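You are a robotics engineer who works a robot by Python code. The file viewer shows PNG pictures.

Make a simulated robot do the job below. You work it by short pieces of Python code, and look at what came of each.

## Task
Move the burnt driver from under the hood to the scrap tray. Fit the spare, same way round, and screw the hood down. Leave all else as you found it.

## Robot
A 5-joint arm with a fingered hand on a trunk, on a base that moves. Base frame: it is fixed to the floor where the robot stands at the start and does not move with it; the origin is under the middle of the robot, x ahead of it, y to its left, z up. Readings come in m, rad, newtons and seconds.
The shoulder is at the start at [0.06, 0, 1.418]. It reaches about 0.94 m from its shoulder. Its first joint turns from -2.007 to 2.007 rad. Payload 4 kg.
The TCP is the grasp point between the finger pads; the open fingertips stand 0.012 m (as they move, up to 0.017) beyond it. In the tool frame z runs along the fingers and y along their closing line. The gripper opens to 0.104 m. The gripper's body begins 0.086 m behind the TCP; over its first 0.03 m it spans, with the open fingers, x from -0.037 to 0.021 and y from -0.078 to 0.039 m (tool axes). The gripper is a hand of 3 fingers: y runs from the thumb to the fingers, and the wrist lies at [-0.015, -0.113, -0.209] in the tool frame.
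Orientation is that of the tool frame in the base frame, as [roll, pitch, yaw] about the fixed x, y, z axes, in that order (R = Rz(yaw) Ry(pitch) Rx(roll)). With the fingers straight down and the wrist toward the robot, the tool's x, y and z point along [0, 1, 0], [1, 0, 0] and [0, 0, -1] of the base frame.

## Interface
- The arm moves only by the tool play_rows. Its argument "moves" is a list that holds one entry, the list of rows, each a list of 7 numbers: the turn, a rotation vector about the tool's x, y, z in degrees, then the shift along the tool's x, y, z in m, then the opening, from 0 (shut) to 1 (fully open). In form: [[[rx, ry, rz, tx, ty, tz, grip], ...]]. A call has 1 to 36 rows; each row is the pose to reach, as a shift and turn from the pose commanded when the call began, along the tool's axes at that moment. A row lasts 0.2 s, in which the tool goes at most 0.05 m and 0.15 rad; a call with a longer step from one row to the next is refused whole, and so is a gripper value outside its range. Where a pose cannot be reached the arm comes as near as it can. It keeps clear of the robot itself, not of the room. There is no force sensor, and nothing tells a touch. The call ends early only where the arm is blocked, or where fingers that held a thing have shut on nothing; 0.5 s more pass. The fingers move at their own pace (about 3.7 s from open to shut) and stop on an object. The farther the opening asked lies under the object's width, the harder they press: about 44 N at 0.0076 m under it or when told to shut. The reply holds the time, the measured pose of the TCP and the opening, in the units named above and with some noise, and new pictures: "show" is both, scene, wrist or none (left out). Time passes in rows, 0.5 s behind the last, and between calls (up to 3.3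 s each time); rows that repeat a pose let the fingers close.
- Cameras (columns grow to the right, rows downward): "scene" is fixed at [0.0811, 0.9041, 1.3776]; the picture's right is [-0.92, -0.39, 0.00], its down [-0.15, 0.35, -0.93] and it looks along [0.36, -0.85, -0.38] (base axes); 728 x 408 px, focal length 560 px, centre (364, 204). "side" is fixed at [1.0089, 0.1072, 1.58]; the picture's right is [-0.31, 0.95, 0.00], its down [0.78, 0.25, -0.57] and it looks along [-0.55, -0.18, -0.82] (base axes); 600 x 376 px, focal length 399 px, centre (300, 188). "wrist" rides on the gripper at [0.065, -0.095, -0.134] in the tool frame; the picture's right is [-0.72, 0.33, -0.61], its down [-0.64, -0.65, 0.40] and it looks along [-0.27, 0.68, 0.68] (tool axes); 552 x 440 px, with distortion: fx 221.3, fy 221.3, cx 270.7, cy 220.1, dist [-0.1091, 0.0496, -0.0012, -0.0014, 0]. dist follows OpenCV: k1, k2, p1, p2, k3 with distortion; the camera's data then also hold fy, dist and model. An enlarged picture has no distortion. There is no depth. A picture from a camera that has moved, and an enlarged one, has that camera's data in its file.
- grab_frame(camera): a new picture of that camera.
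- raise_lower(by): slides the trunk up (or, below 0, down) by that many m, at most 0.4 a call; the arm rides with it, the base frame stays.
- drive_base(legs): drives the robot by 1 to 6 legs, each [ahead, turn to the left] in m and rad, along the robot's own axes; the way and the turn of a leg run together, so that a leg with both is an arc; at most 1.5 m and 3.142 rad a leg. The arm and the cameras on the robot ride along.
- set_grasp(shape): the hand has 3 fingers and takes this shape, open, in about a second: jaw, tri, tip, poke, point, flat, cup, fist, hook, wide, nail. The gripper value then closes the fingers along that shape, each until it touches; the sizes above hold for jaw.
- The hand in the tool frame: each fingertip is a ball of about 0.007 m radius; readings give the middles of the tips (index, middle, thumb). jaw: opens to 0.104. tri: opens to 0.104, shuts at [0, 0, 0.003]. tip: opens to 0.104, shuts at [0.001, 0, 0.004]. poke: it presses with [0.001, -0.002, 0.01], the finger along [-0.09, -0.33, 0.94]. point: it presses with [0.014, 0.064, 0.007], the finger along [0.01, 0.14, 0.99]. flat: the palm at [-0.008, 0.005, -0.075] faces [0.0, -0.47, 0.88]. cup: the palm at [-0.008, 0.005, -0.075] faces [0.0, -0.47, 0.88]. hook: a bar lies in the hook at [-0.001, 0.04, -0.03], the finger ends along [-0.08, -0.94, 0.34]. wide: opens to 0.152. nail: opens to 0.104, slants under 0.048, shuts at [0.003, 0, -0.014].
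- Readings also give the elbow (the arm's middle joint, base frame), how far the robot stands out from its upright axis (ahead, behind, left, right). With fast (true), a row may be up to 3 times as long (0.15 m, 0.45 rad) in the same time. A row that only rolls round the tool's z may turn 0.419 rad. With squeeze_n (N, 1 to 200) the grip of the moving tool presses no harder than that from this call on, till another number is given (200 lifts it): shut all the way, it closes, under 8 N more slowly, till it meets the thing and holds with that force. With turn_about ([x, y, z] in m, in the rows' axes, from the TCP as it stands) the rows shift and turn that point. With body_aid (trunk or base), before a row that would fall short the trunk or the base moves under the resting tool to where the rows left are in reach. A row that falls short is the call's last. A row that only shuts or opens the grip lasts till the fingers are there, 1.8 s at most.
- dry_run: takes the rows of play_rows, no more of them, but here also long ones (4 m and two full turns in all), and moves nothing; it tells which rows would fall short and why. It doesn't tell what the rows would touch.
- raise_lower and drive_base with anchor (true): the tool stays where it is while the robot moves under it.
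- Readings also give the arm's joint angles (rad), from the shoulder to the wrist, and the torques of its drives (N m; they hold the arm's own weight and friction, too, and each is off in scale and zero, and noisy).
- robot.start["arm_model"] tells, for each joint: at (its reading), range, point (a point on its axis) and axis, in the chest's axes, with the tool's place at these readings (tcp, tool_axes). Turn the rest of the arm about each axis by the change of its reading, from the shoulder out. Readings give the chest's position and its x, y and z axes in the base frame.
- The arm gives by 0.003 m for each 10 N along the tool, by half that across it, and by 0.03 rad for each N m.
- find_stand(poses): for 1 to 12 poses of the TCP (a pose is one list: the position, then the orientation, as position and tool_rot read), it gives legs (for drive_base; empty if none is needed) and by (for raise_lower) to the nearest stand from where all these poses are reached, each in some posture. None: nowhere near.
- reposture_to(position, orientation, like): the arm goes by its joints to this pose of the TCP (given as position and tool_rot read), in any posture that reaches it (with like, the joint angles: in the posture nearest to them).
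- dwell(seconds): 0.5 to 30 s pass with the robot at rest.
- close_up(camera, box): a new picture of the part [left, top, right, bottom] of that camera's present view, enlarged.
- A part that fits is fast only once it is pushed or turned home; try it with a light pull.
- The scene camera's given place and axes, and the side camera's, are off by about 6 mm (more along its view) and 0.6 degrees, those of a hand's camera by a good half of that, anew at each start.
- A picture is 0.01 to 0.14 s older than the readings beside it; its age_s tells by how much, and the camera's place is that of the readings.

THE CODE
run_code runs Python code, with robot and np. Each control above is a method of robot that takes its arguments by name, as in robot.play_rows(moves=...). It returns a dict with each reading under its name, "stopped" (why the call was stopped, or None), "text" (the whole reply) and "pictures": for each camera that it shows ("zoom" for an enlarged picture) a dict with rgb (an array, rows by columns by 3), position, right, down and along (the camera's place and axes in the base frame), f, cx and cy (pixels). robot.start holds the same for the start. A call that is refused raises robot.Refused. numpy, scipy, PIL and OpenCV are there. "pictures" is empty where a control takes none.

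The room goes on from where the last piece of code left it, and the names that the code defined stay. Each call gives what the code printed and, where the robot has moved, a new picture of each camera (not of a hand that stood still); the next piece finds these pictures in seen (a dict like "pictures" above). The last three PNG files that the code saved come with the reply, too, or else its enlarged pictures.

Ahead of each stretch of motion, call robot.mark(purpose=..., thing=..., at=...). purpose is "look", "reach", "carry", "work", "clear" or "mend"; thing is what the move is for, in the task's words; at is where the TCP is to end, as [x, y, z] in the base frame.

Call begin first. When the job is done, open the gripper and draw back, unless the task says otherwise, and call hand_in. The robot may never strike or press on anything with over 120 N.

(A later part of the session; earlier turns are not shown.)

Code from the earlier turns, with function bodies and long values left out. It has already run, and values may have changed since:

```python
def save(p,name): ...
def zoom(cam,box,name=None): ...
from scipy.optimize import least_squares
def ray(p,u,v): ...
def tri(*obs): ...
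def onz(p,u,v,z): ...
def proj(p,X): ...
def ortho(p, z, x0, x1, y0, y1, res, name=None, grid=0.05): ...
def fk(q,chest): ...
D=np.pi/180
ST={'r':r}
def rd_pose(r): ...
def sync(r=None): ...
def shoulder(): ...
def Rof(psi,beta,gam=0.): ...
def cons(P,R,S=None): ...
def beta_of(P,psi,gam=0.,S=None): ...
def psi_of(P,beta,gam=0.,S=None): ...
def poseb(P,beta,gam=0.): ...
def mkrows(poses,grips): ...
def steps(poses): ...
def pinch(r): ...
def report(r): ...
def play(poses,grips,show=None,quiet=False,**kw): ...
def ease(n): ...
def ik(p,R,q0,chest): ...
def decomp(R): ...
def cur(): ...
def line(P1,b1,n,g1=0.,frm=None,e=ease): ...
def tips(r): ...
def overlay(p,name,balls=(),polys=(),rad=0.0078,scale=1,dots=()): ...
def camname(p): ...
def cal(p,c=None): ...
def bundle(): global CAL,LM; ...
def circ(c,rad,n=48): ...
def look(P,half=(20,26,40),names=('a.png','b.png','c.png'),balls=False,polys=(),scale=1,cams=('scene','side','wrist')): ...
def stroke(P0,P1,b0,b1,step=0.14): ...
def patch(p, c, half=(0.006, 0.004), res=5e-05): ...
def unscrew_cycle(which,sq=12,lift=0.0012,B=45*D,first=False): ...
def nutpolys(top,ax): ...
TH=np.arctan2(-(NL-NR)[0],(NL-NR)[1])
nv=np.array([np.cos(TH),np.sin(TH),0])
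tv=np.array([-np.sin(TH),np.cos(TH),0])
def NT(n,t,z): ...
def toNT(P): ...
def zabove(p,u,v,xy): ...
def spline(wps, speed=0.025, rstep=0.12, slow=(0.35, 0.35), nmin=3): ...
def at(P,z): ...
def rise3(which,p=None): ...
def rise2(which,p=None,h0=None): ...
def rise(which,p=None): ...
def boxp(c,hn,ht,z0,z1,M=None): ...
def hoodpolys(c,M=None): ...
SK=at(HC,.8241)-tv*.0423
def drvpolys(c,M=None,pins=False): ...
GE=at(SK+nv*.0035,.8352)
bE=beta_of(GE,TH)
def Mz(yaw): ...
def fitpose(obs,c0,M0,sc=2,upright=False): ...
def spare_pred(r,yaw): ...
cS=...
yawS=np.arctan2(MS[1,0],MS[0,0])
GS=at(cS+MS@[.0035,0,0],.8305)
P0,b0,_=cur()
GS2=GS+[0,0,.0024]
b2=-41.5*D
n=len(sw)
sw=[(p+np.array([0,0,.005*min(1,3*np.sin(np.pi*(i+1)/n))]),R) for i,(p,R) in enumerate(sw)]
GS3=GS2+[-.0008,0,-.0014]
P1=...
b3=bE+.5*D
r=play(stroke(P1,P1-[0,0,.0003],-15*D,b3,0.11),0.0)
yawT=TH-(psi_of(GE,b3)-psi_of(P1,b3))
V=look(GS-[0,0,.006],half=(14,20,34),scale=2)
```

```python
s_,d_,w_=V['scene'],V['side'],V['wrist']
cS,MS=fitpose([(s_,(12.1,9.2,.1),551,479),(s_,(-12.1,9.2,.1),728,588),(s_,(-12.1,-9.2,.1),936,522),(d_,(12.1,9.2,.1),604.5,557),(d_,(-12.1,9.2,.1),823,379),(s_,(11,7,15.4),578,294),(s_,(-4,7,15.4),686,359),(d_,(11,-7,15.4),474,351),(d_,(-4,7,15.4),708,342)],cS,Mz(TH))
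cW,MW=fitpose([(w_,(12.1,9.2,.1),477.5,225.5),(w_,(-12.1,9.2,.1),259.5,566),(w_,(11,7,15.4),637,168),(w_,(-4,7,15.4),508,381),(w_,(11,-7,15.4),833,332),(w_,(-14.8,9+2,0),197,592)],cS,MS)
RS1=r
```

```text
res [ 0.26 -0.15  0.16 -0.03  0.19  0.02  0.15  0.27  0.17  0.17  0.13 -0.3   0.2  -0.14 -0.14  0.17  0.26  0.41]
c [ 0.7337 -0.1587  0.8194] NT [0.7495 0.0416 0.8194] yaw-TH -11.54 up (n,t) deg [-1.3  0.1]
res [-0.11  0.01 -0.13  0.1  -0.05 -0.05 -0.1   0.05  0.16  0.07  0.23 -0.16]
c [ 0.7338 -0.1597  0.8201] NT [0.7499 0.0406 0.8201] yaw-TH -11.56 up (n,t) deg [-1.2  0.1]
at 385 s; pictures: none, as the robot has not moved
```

```python
from scipy import ndimage
def finddots(p,c,M,rows=(9.2,),tol=1.4):
    g=p['rgb'].astype(float);out=[]
    sc=p['f']/((c-p['position'])@p['along'])*1e-3
    mn=g[...,1];sat=(g.max(2)-g.min(2))/(g.max(2)+1)
    mods=[(x,y,.1) for y in rows for x in np.linspace(-12.1,12.1,8)]
    uv=proj(p,c+np.array(mods)*1e-3@M.T)
    resp=ndimage.gaussian_filter(mn,.45*sc)-ndimage.gaussian_filter(mn,1.1*sc)
    best=None
    R_=int(tol*sc)
    for dx in range(-R_,R_+1):
        for dy in range(-R_,R_+1):
            s=ndimage.map_coordinates(resp,[uv[:,1]+dy-.5,uv[:,0]+dx-.5],order=1).sum()
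            if best is None or s>best[0]:best=(s,dx,dy)
    for m,(u,v) in zip(mods,uv+best[1:]):
        k=int(.7*sc)+1;x0,y0=int(u)-k,int(v)-k
        w=resp[y0:y0+2*k+1,x0:x0+2*k+1]
        if w.shape!=(2*k+1,2*k+1):continue
        j,i=np.unravel_index(w.argmax(),w.shape)
        if not(0<i<2*k and 0<j<2*k) or w.max()<5 or sat[y0+j,x0+i]>.3:continue
        du=.5*(w[j,i-1]-w[j,i+1])/(w[j,i-1]-2*w[j,i]+w[j,i+1]);dv=.5*(w[j-1,i]-w[j+1,i])/(w[j-1,i]-2*w[j,i]+w[j+1,i])
        out.append((p,m,2*(x0+i+du+.5),2*(y0+j+dv+.5)))
    return out
print([(round(o[2],1),round(o[3],1)) for o in finddots(s_,cS,MS)],[(round(o[2],1),round(o[3],1)) for o in finddots(d_,cS,MS)])
P2=cur()[0]
r=play([poseb(P2,b3)]*2,0.0,squeeze_n=10);print(r['fingertips'])
V=look(GS-[0,0,.006],half=(14,20,34),scale=2)
o=finddots(V['scene'],cS,MS)+finddots(V['side'],cS,MS);print(len(o))
```

```text
[(np.float64(729.2), np.float64(588.4)), (np.float64(702.6), np.float64(572.1)), (np.float64(677.4), np.float64(556.6)), (np.float64(651.8), np.float64(541.0)), (np.float64(626.6), np.float64(525.2)), (np.float64(601.6), np.float64(509.6)), (np.float64(577.1), np.float64(493.9)), (np.float64(551.6), np.float64(478.9))] [(np.float64(822.7), np.float64(378.0)), (np.float64(791.9), np.float64(404.0)), (np.float64(761.3), np.float64(429.1)), (np.float64(730.3), np.float64(454.9)), (np.float64(699.1), np.float64(480.1)), (np.float64(667.6), np.float64(506.0)), (np.float64(636.9), np.float64(531.4)), (np.float64(604.9), np.float64(557.5))]
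t 385.7 stop None pinch [ 0.7352 -0.1618  0.8308] open 0.0119 perr mm [ 0.6 -0.1  0.8] rerr deg [ 0.12 -0.21 -0.03] tq [-0.21, -14.07, 1.21, -3.42, -0.19, -0.3, 0.16]
[[-0.0002, 0.0128, 0.004], [-0.0093, -0.003, -0.0578], [-0.0002, -0.0135, 0.0027]]
16
at 386 s; pictures: scene, wrist, side, a.png, b.png, c.png
```

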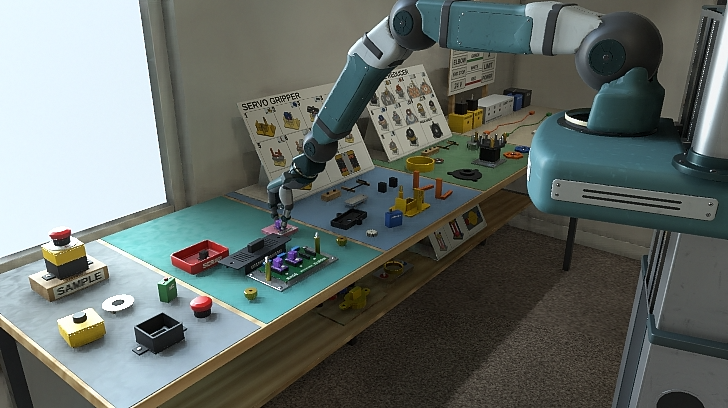

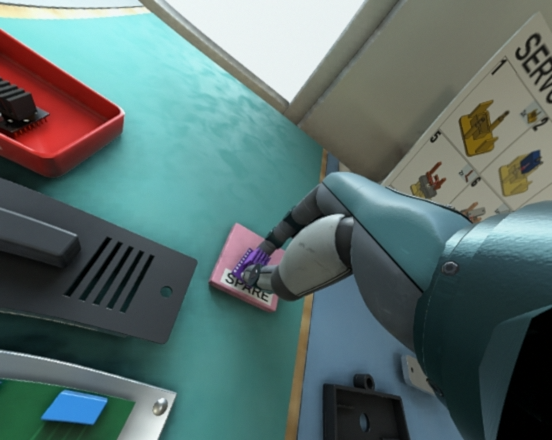

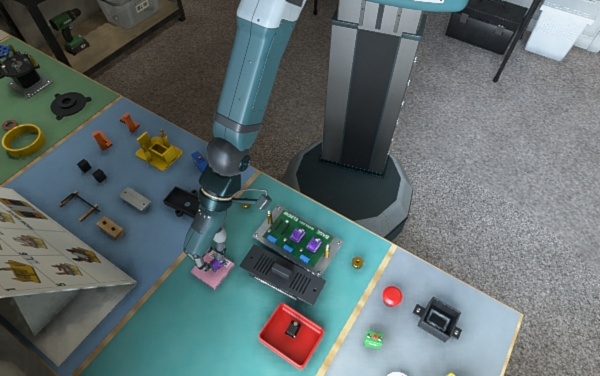

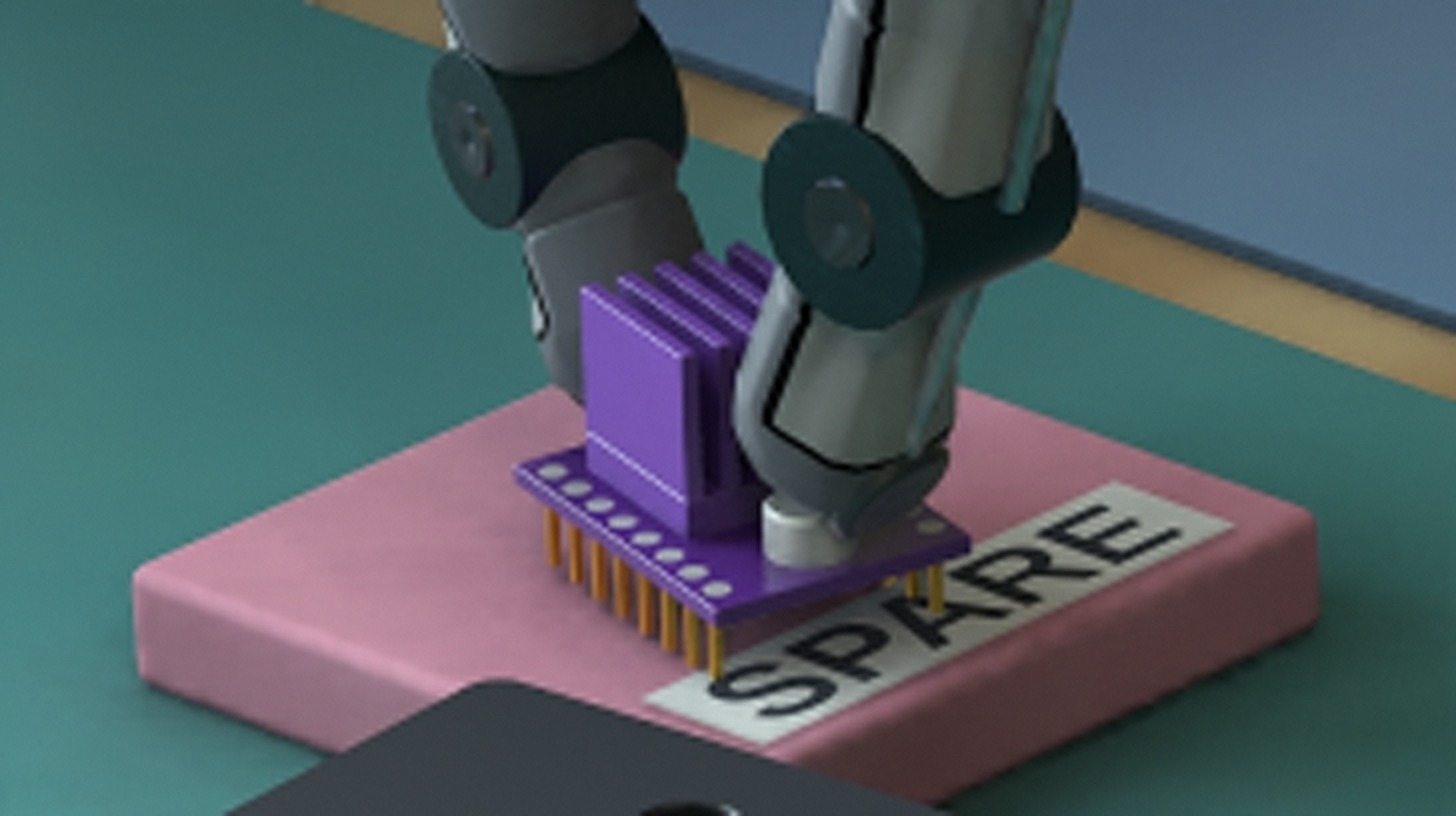

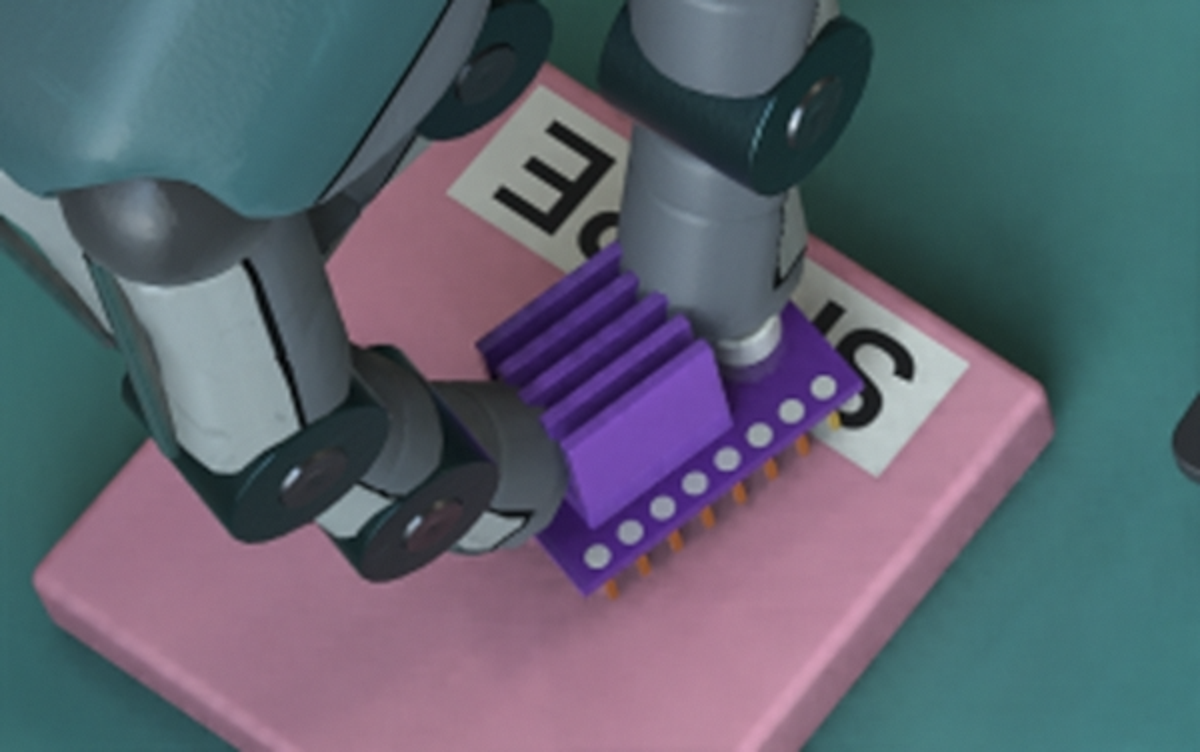

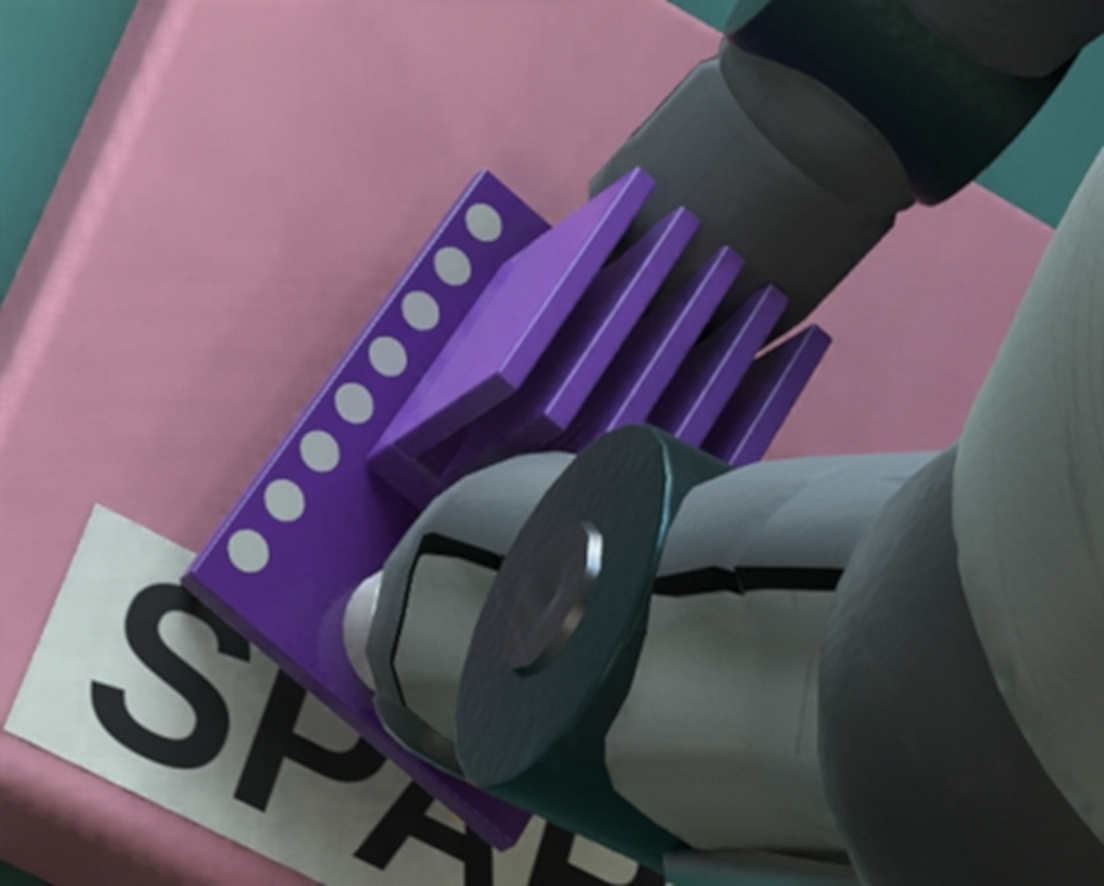

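```python
s_,d_,w_=V['scene'],V['side'],V['wrist']
cS,MS=fitpose(o+[(s_,(-12.1,-9.2,.1),931,526),(s_,(11,7,15.4),581,289),(d_,(11,-7,15.4),476,344)],cS,MS)
yawS=np.arctan2(MS[1,0],MS[0,0]);b4=beta_of(P2,psi_of(P2,b3)+(yawT-yawS));print(b4/D)
P3=P2-[0,0,.0008]
r=play([poseb(P3,b3+(b4-b3)*u) for u in (.15,.45,.8,1)],0.0)
V=look(GS-[0,0,.006],half=(14,20,34),scale=2)
```

```text
res [ 0.09 -0.03  0.13 -0.01  0.14 -0.03  0.19 -0.07  0.2  -0.1   0.18 -0.12  0.2  -0.12  0.18 -0.14  0.14  0.23  0.15  0.22  0.13  0.19  0.1   0.17  0.08  0.19
  0.09  0.21  0.09  0.2   0.1   0.14  0.21 -0.07  0.02 -0.29 -0.13  0.15]
c [ 0.7338 -0.1586  0.8196] NT [0.7496 0.0416 0.8196] yaw-TH -13.91 up (n,t) deg [-2.2  0.8]
0.417175891958509
t 386.8 stop None pinch [ 0.7369 -0.1609  0.8309] open 0.0113 perr mm [0.8 0.1 1.6] rerr deg [ 0.18 -0.14 -0.32] tq [0.11, -13.89, 1.2, -2.96, -0.19, -0.26, 0.21]
at 387 s; pictures: scene, wrist, side, a.png, b.png, c.png
```

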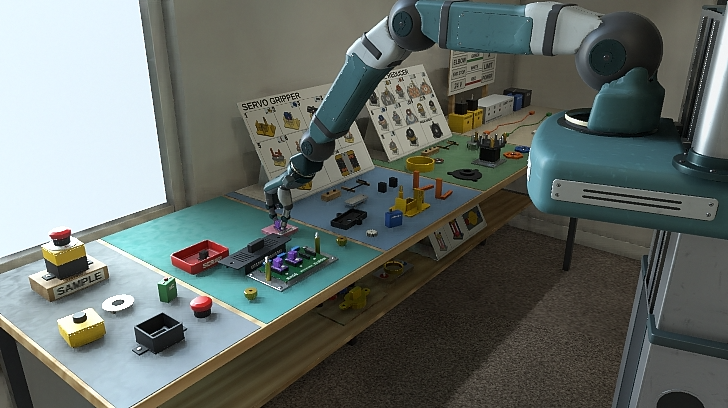

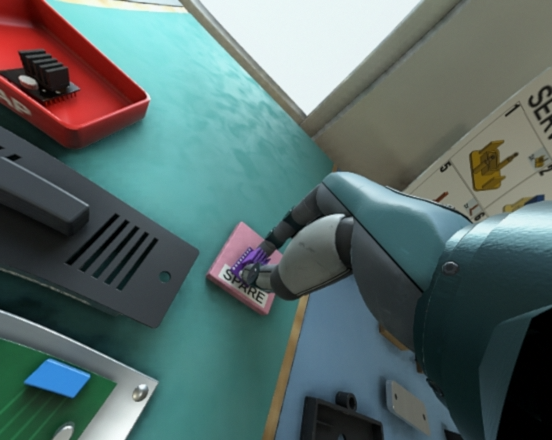

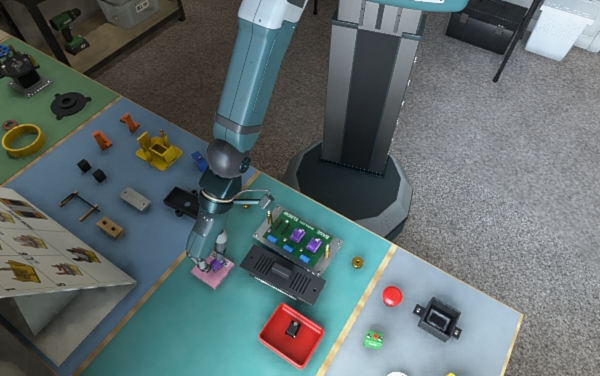

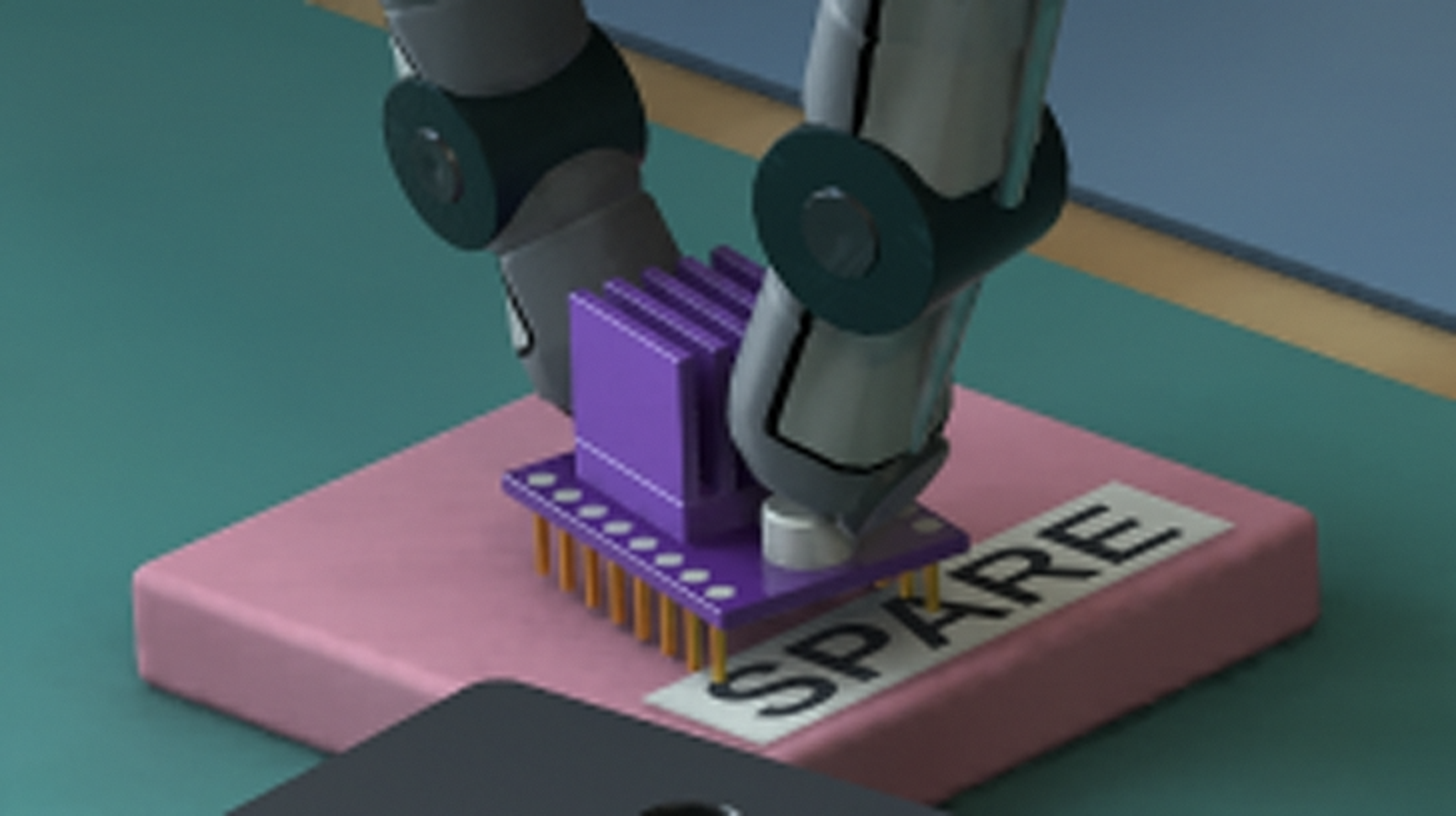

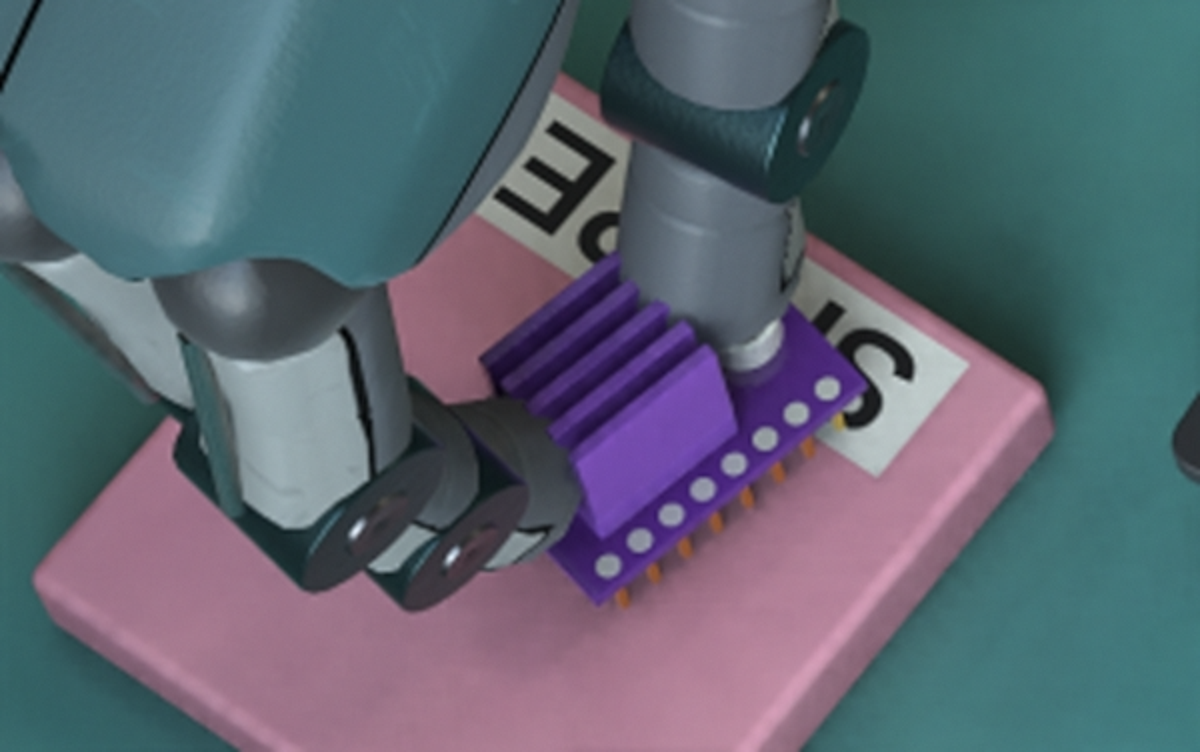

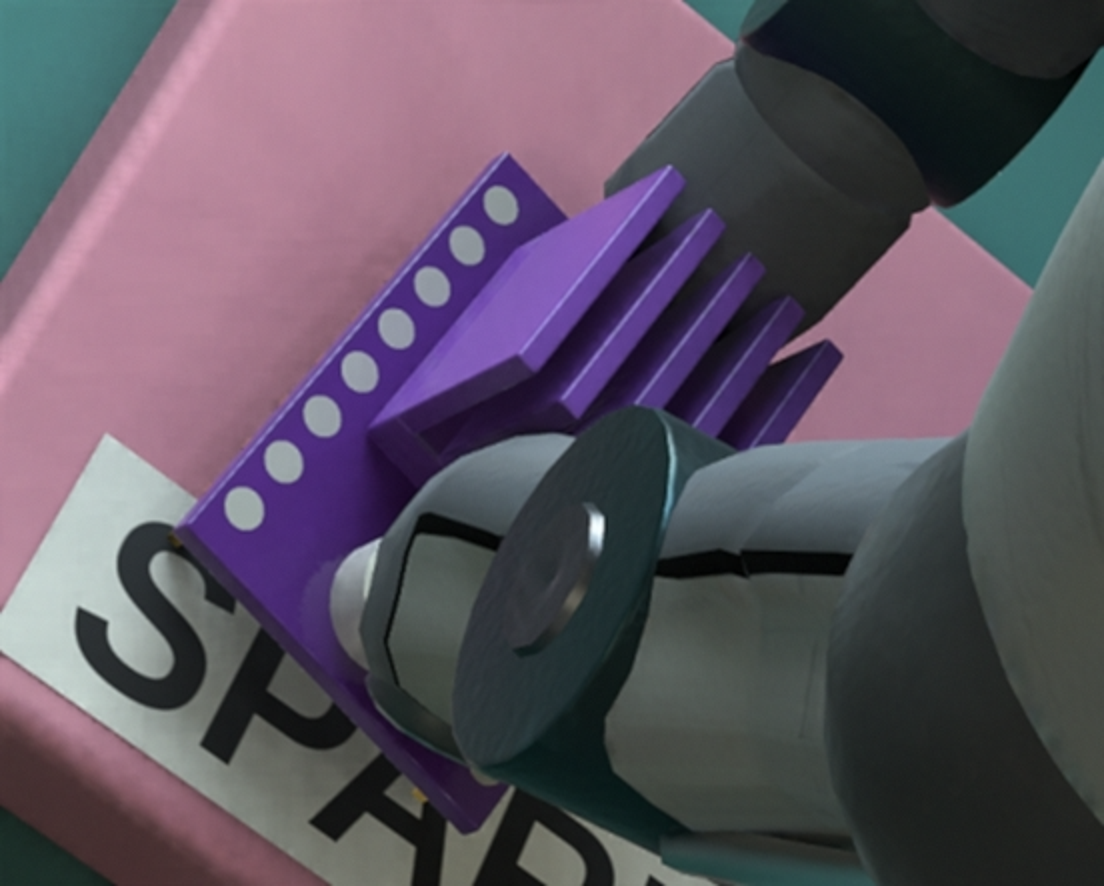

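```python
s_,d_,w_=V['scene'],V['side'],V['wrist']
o=finddots(s_,cS,MS)+finddots(d_,cS,MS)
cS,MS=fitpose(o+[(s_,(-12.1,-9.2,.1),927,525),(s_,(11,7,15.4),570,296),(d_,(11,-7,15.4),479,359)],cS,MS)
robot.mark(purpose='carry',thing='spare driver to the ELBOW socket',at=list(map(float,poseb(GE,b4)[0])))
P0=cur()[0];HV=at(GE,.851)+[-.0012,-.0004,0]
b5=b4-1*D
pre=[poseb(P0+[0,0,z],b4) for z in (.003,.008)]
sv=(ST['p'],ST['R']);ST['p'],ST['R']=pre[-1]
path=pre+spline([(at(P0+(HV-P0)*.03,.855),b4),(at(P0+(HV-P0)*.3,.874),b4),(at(P0+(HV-P0)*.85,.873)+tv*.006,b5),(at(HV,.86),b5),(HV,b5)],speed=.018,slow=(.5,.25))
ST['p'],ST['R']=sv
print(len(path),steps(path))
r=play(path,0.0);print(r['fingertips'])
V=look(SK+[0,0,.014],half=(16,20,44),scale=2)
```

```text
res [-0.03  0.03  0.03  0.03  0.04  0.01  0.11 -0.02  0.14 -0.04  0.13 -0.05  0.13 -0.07  0.14 -0.11  0.04  0.05  0.03  0.09  0.08  0.07  0.04  0.09  0.05  0.09
  0.06  0.1   0.07  0.12  0.1   0.15  0.14 -0.02 -0.07 -0.24 -0.11  0.06]
c [ 0.7342 -0.1582  0.8193] NT [0.7499 0.0422 0.8193] yaw-TH -11.26 up (n,t) deg [-2.   0.8]
15 (np.float64(0.019396978402566625), 0.02368785368806071)
t 390.0 stop None pinch [ 0.6142 -0.0615  0.8486] open 0.0105 perr mm [ 2.2  1.8 -2.6] rerr deg [ 0.31  0.05 -0.  ] tq [-0.04, -13.38, 1.21, -2.4, -0.14, -0.6, 0.19]
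[[-0.0002, 0.0128, 0.004], [-0.0097, -0.0019, -0.0579], [-0.0003, -0.0118, 0.0027]]
at 390 s; pictures: scene, wrist, side, a.png, b.png, c.png
```

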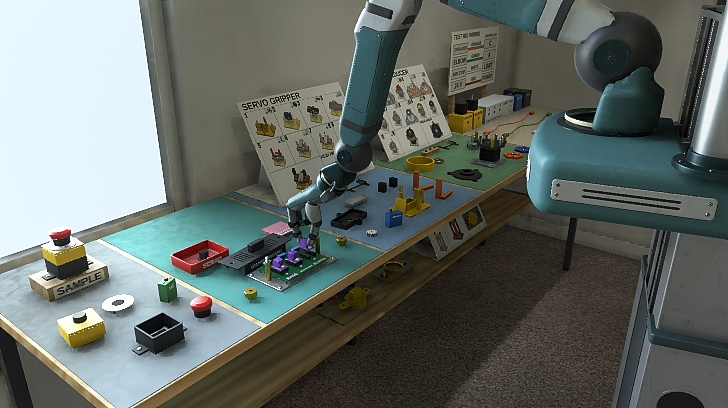

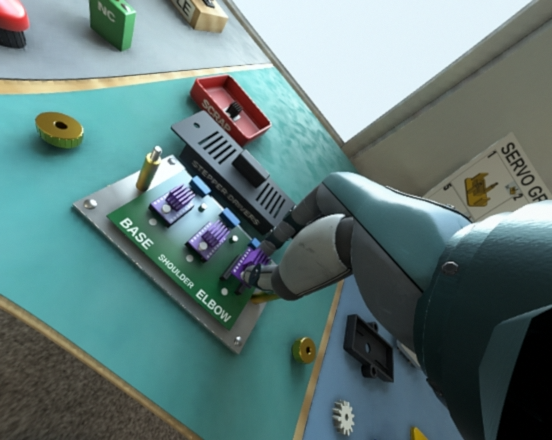

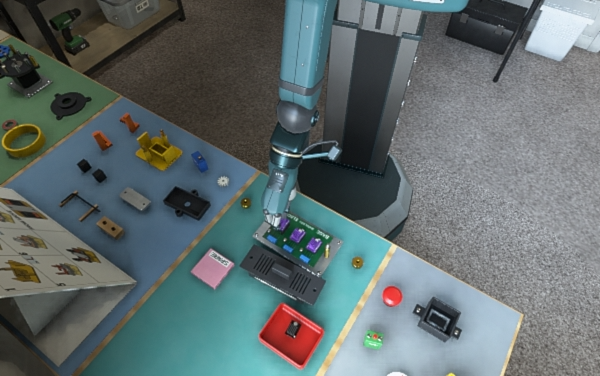

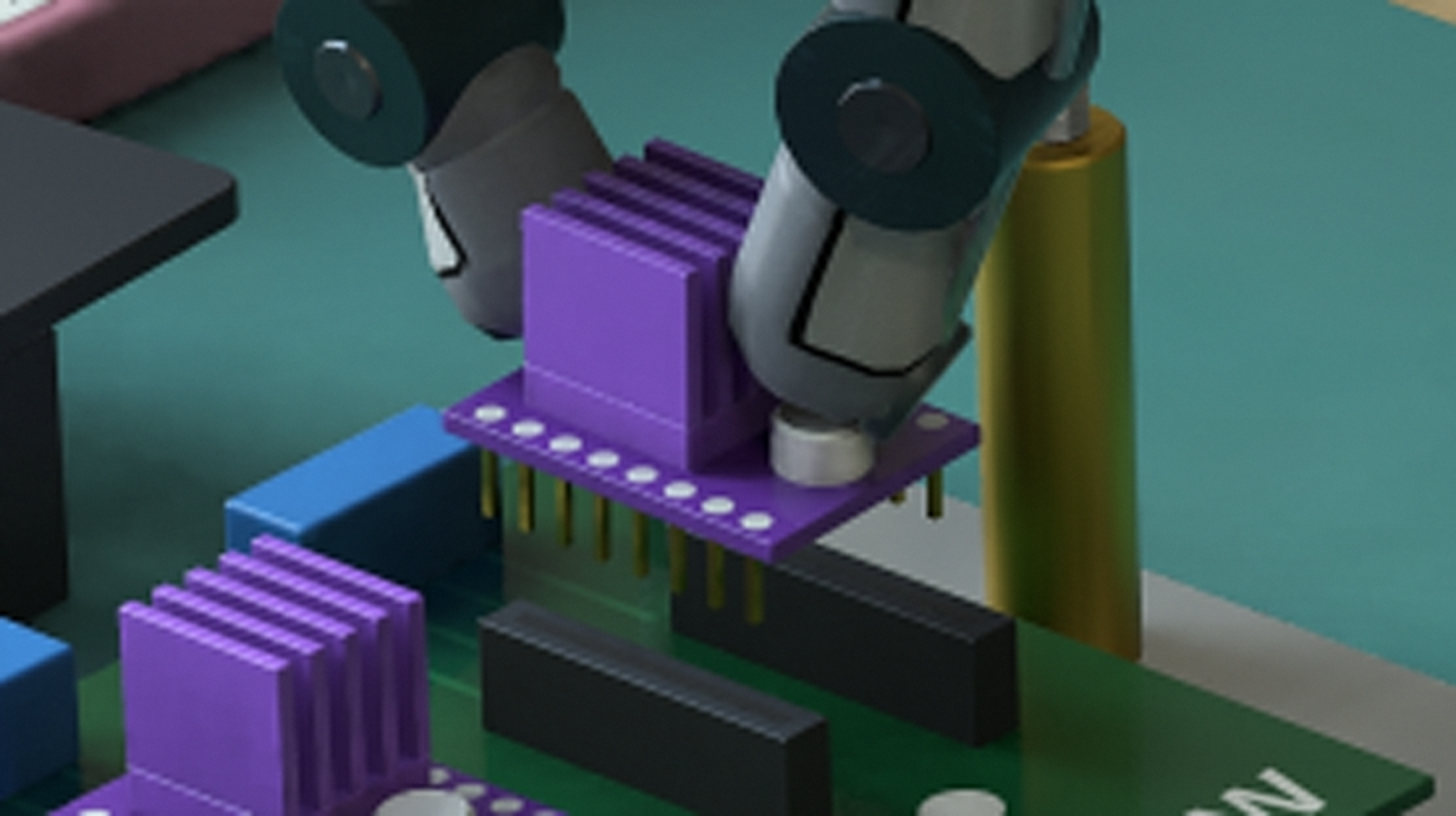

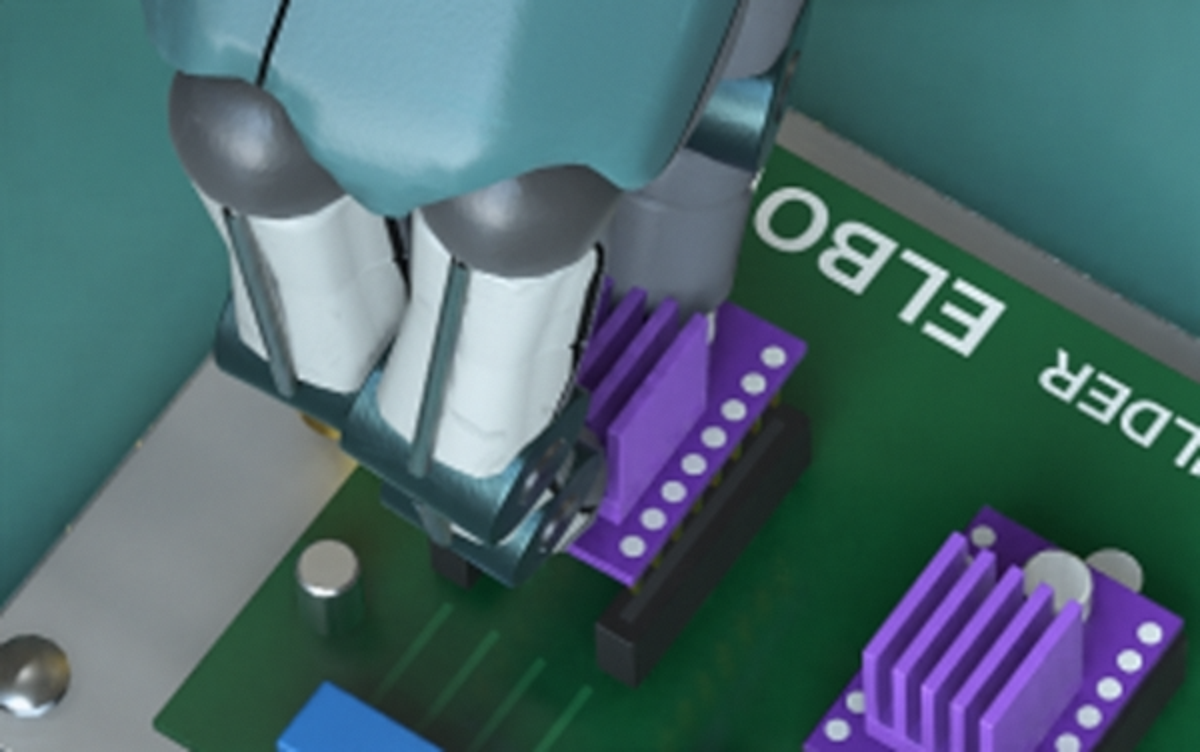

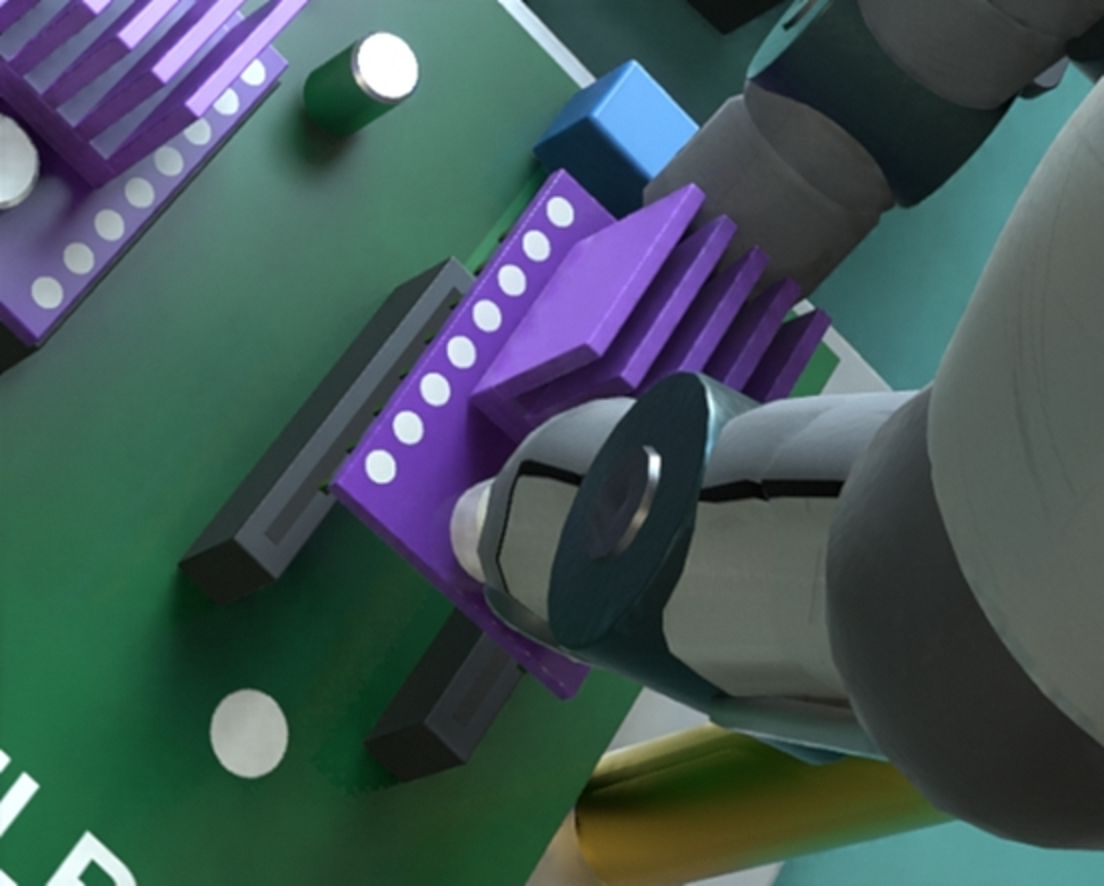

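```python
s_,d_,w_=V['scene'],V['side'],V['wrist']
ex=[(s_,(-12.1,-9.2,.1),933,421),(s_,(11,7,15.4),523,211),(s_,(-4,7,15.4),687,277),(s_,(11,-7,15.4),657,137)]
cS,MS=fitpose(ex+[(s_,(12.1,9.2,.1),490,413),(s_,(-12.1,9.2,.1),757,521),(d_,(12.1,9.2,.1),632,547),(d_,(-12.1,9.2,.1),774,356)],SK,Mz(TH))
cS,MS=fitpose(ex+finddots(s_,cS,MS)+finddots(d_,cS,MS),cS,MS)
print('pins centre - socket',np.round((toNT(cS-MS[:,2]*.0076)-toNT(SK-[0,0,.0016]))*1e3,2))
# socket check: top corners of the strips
for nm,a,b in (('L near-left',(786,742),(808,417)),('L far-left',(479,620),(629,642))):
    print(nm,np.round((toNT(tri((s_,a[0]/2,a[1]/2),(d_,b[0]/2,b[1]/2))[0])-toNT(SK))*1e3,2))
for nm,a in (('L nl',(786,742)),('L fl',(479,620)),('L nr',(828,719)),('R nl',(974,640)),('R nr',(1014,619))):print(nm,np.round((toNT(onz(s_,a[0]/2,a[1]/2,.8225))-toNT(SK))*1e3,2))
for nm,a in (('L nl',(237,538)),('L fl',(452,256)),('L nr',(275,580)),('R nl',(424,721)),('R nr',(463,764))):print('w',nm,np.round((toNT(onz(w_,a[0]/2,a[1]/2,.8225))-toNT(SK))*1e3,2))
cW,MW=fitpose([(w_,(12.1,9.2,.1),560,211),(w_,(-12.1,9.2,.1),380.5,467),(w_,(11,7,15.4),694,183),(w_,(-4,7,15.4),585,343),(w_,(11,-7,15.4),831,321),(w_,(-14.8,11,0),332,487),(w_,(-14.8,-11,0),572,698)],cS,MS)
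print('wrist: pins centre - socket',np.round((toNT(cW-MW[:,2]*.0076)-toNT(SK-[0,0,.0016]))*1e3,2))
```

```text
res [-0.04  0.06 -0.1  -0.04 -0.01 -0.03 -0.02  0.01  0.03  0.02 -0.01  0.08 -0.04 -0.11 -0.03 -0.06]
c [ 0.6104 -0.0598  0.8381] NT [0.6044 0.1042 0.8381] yaw-TH 2.18 up (n,t) deg [-2.7  0.6]
res [-0.11  0.13 -0.14 -0.02 -0.04  0.01 -0.07  0.04 -0.06  0.06 -0.02  0.07 -0.03  0.04 -0.    0.02  0.01  0.01  0.03  0.   -0.02 -0.01 -0.   -0.05  0.   -0.05
  0.02 -0.1  -0.04 -0.08 -0.05 -0.08 -0.04 -0.08 -0.02 -0.04 -0.04 -0.03 -0.05 -0.04]
c [ 0.6105 -0.0597  0.8381] NT [0.6045 0.1043 0.8381] yaw-TH 2.21 up (n,t) deg [-2.8  0.6]
pins centre - socket [1.57 1.66 8.04]
L near-left [-14.65  11.56  -1.74]
L far-left [14.33 11.41 -1.63]
L nl [-14.85  11.92  -1.6 ]
L fl [14.23 11.83 -1.6 ]
L nr [-14.78   7.64  -1.6 ]
R nl [-14.62  -7.3   -1.6 ]
R nr [-14.64 -11.37  -1.6 ]
w L nl [-13.52  10.2   -1.6 ]
w L fl [15.26 10.32 -1.6 ]
w L nr [-13.78   6.23  -1.6 ]
w R nl [-13.58  -8.61  -1.6 ]
w R nr [-13.86 -12.82  -1.6 ]
res [-0.09  0.03 -0.17  0.11 -0.12 -0.01 -0.02  0.14  0.17 -0.01  0.2  -0.29  0.03  0.04]
c [ 0.6103 -0.0608  0.8384] NT [0.6046 0.1032 0.8384] yaw-TH 2.05 up (n,t) deg [-2.8  0.7]
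wrist: pins centre - socket [1.67 0.53 8.35]
at 390 s; pictures: none, as the robot has not moved
```

```python
SKT=SK-[0,0,.0016]-nv*.0001   # top centre of the socket
def onedot(p,c,M,m,k=1.0):
    g=p['rgb'].astype(float);sc=p['f']/((c-p['position'])@p['along'])*1e-3
    resp=ndimage.gaussian_filter(g[...,1],.45*sc)-ndimage.gaussian_filter(g[...,1],1.1*sc)
    u,v=proj(p,c+M@np.array(m)*1e-3);k=int(k*sc)+1;x0,y0=int(u)-k,int(v)-k
    w=resp[y0:y0+2*k+1,x0:x0+2*k+1];j,i=np.unravel_index(w.argmax(),w.shape)
    if not(0<i<2*k and 0<j<2*k):return []
    du=.5*(w[j,i-1]-w[j,i+1])/(w[j,i-1]-2*w[j,i]+w[j,i+1]);dv=.5*(w[j-1,i]-w[j+1,i])/(w[j-1,i]-2*w[j,i]+w[j+1,i])
    return [(p,m,2*(x0+i+du+.5),2*(y0+j+dv+.5))]
def inhand(c,M):
    p,R=rd_pose(ST['r']);return R.T@(c-p),R.T@M
def measure(ih,tol=2.0,scale=1):
    global V
    p,R=rd_pose(ST['r']);c=p+R@ih[0];M=R@ih[1]
    V=look(SK+[0,0,.008],half=(16,20,44),names=(None,None,None))
    s_,d_=V['scene'],V['side'];o=finddots(s_,c,M,tol=tol)+finddots(d_,c,M,tol=tol)
    import io,contextlib
    with contextlib.redirect_stdout(io.StringIO()):c,M=fitpose(o,c,M,upright=True)
    e=onedot(s_,c,M,(-12.1,-9.2,.1));print(len(o),len(e))
    c,M=fitpose(o+e,c,M,upright=not e)
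    print('pins centre - socket',np.round((toNT(c-M[:,2]*.0076)-toNT(SKT))*1e3,2),' pcb - seated',np.round((toNT(c)-toNT(SK))*1e3,2))
    for k,nm in zip(V,('a.png','b.png','c.png')):overlay(V[k],nm,polys=drvpolys(c,M)[:2] if k!='wrist' else (),scale=scale)
    return c,M
def aim(c,M,ref,target,level=True,yaw=None):
    # commanded (P,beta,gam) that takes the object's point ref to target with the right yaw
    yaw=TH if yaw is None else yaw
    ct=ST['R'].T@(c+M@ref-ST['p']);Mt=ST['R'].T@M;P0,b0,g0=cur()
    def f(v):
        p,R=poseb(v[:3],v[3],v[4]);MM=R@Mt
        return np.r_[(p+R@ct-target)*1e3,(np.arctan2(MM[1,0],MM[0,0])-yaw)/D,(MM[:,2]@nv/D if level else (v[4]-g0)/D)]
    s=least_squares(f,np.r_[P0,b0,g0],x_scale=[1e-3]*3+[.02]*2);v=s.x
    print('aim: dP mm',np.round(toNT(v[:3]-P0)*1e3,2),'beta',round(v[3]/D,2),'gam',round(v[4]/D,2),'t-tilt',round((poseb(v[:3],v[3],v[4])[1]@Mt)[:,2]@tv/D,2))
    return v[:3],v[3],v[4]
IH=inhand(cS,MS);PIN=np.array([0,0,-.0076])
P,b,g=aim(cS,MS,PIN,SKT+[0,0,.0028])
r=play(line(P,b,4,g),0.0)
cS,MS=measure(IH)
```

```text
aim: dP mm [-0.78 -2.06 -5.35] beta 0.72 gam 2.64 t-tilt -0.37
t 391.1 stop None pinch [ 0.612  -0.0643  0.8436] open 0.0105 perr mm [ 1.4  0.9 -2.1] rerr deg [ 0.02 -0.38  0.12] tq [0.21, -13.56, 1.29, -2.51, -0.16, -0.53, 0.18]
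16 0
res [ 0.05 -0.01  0.12 -0.    0.04 -0.02  0.06 -0.04  0.07 -0.05  0.06 -0.07  0.02 -0.06  0.08 -0.09  0.05  0.04  0.04  0.05  0.04  0.06  0.01  0.06  0.04  0.06
 -0.    0.09  0.02  0.11  0.04  0.11]
c [ 0.6098 -0.0619  0.8332] NT [0.6044 0.102  0.8332] yaw-TH 0.67 up (n,t) deg [-0.5 -0.2]
pins centre - socket [ 1.28 -0.52  3.05]  pcb - seated [ 1.11 -0.55  9.05]
at 391 s; pictures: scene, wrist, side, a.png, b.png, c.png
```

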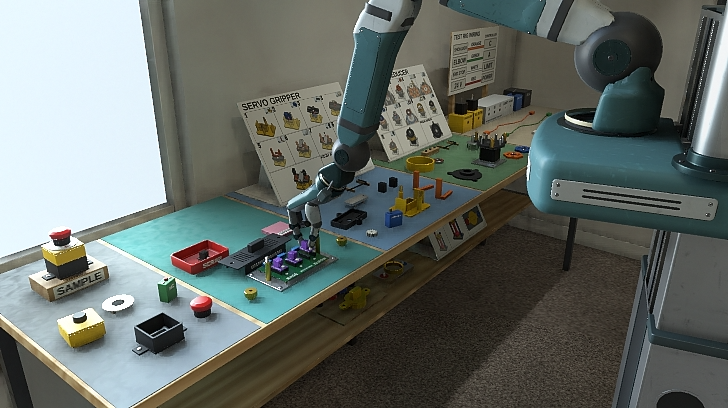

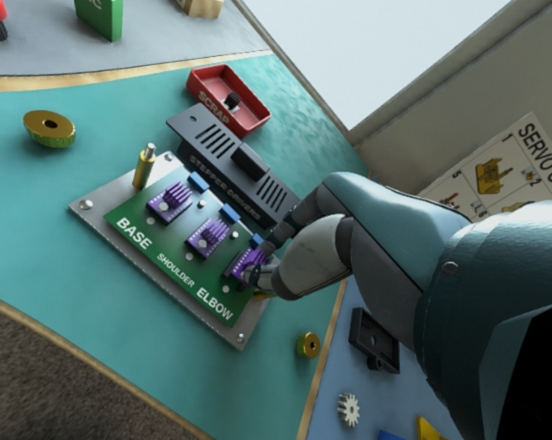

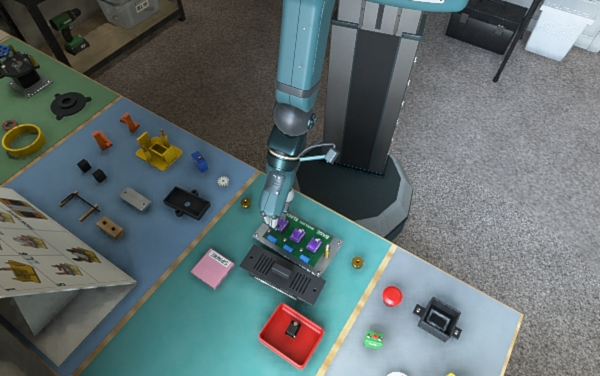

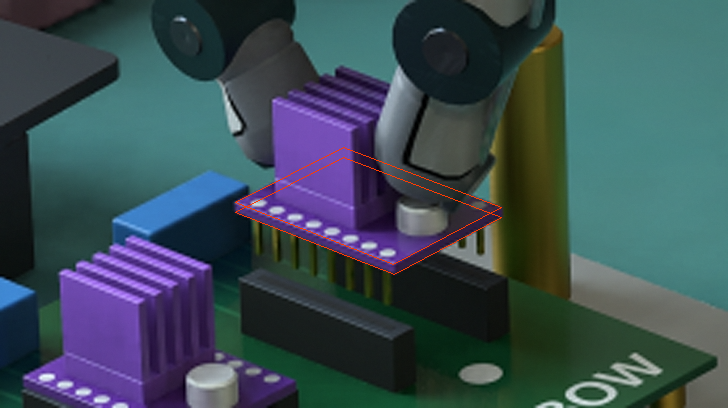

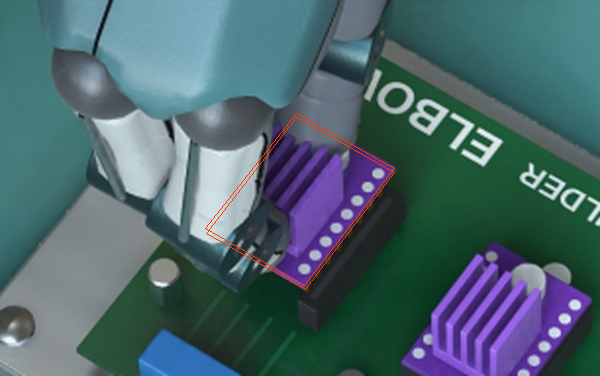

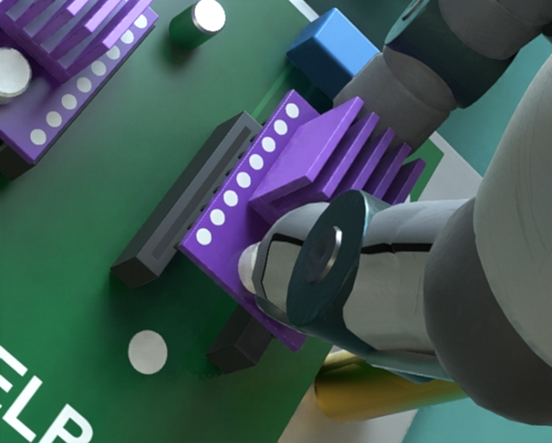

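```python
IH=inhand(cS,MS)
P,b,g=cur();d=SKT+[0,0,.0008]-(cS+MS@PIN)
r=play(line(P+d,b+.3*D,3,g),0.0)
cS,MS=measure(IH)
```

```text
t 391.9 stop None pinch [ 0.6095 -0.0635  0.8396] open 0.0105 perr mm [ 0.   0.8 -3.9] rerr deg [ 0.23 -0.07 -0.04] tq [0.44, -13.47, 1.09, -2.14, -0.14, -0.61, 0.11]
16 0
res [-0.05  0.07 -0.01  0.07 -0.03  0.04 -0.01  0.01 -0.01  0.01 -0.02 -0.01 -0.06 -0.01 -0.01 -0.04 -0.02 -0.03 -0.02 -0.05 -0.   -0.04 -0.03 -0.04 -0.02 -0.05
 -0.   -0.01 -0.01 -0.    0.01  0.  ]
c [ 0.6073 -0.0606  0.8305] NT [0.6016 0.1026 0.8305] yaw-TH -0.03 up (n,t) deg [-0.1 -0.6]
pins centre - socket [-1.55  0.15  0.39]  pcb - seated [-1.66  0.07  6.39]
at 392 s; pictures: scene, wrist, side, a.png, b.png, c.png
```

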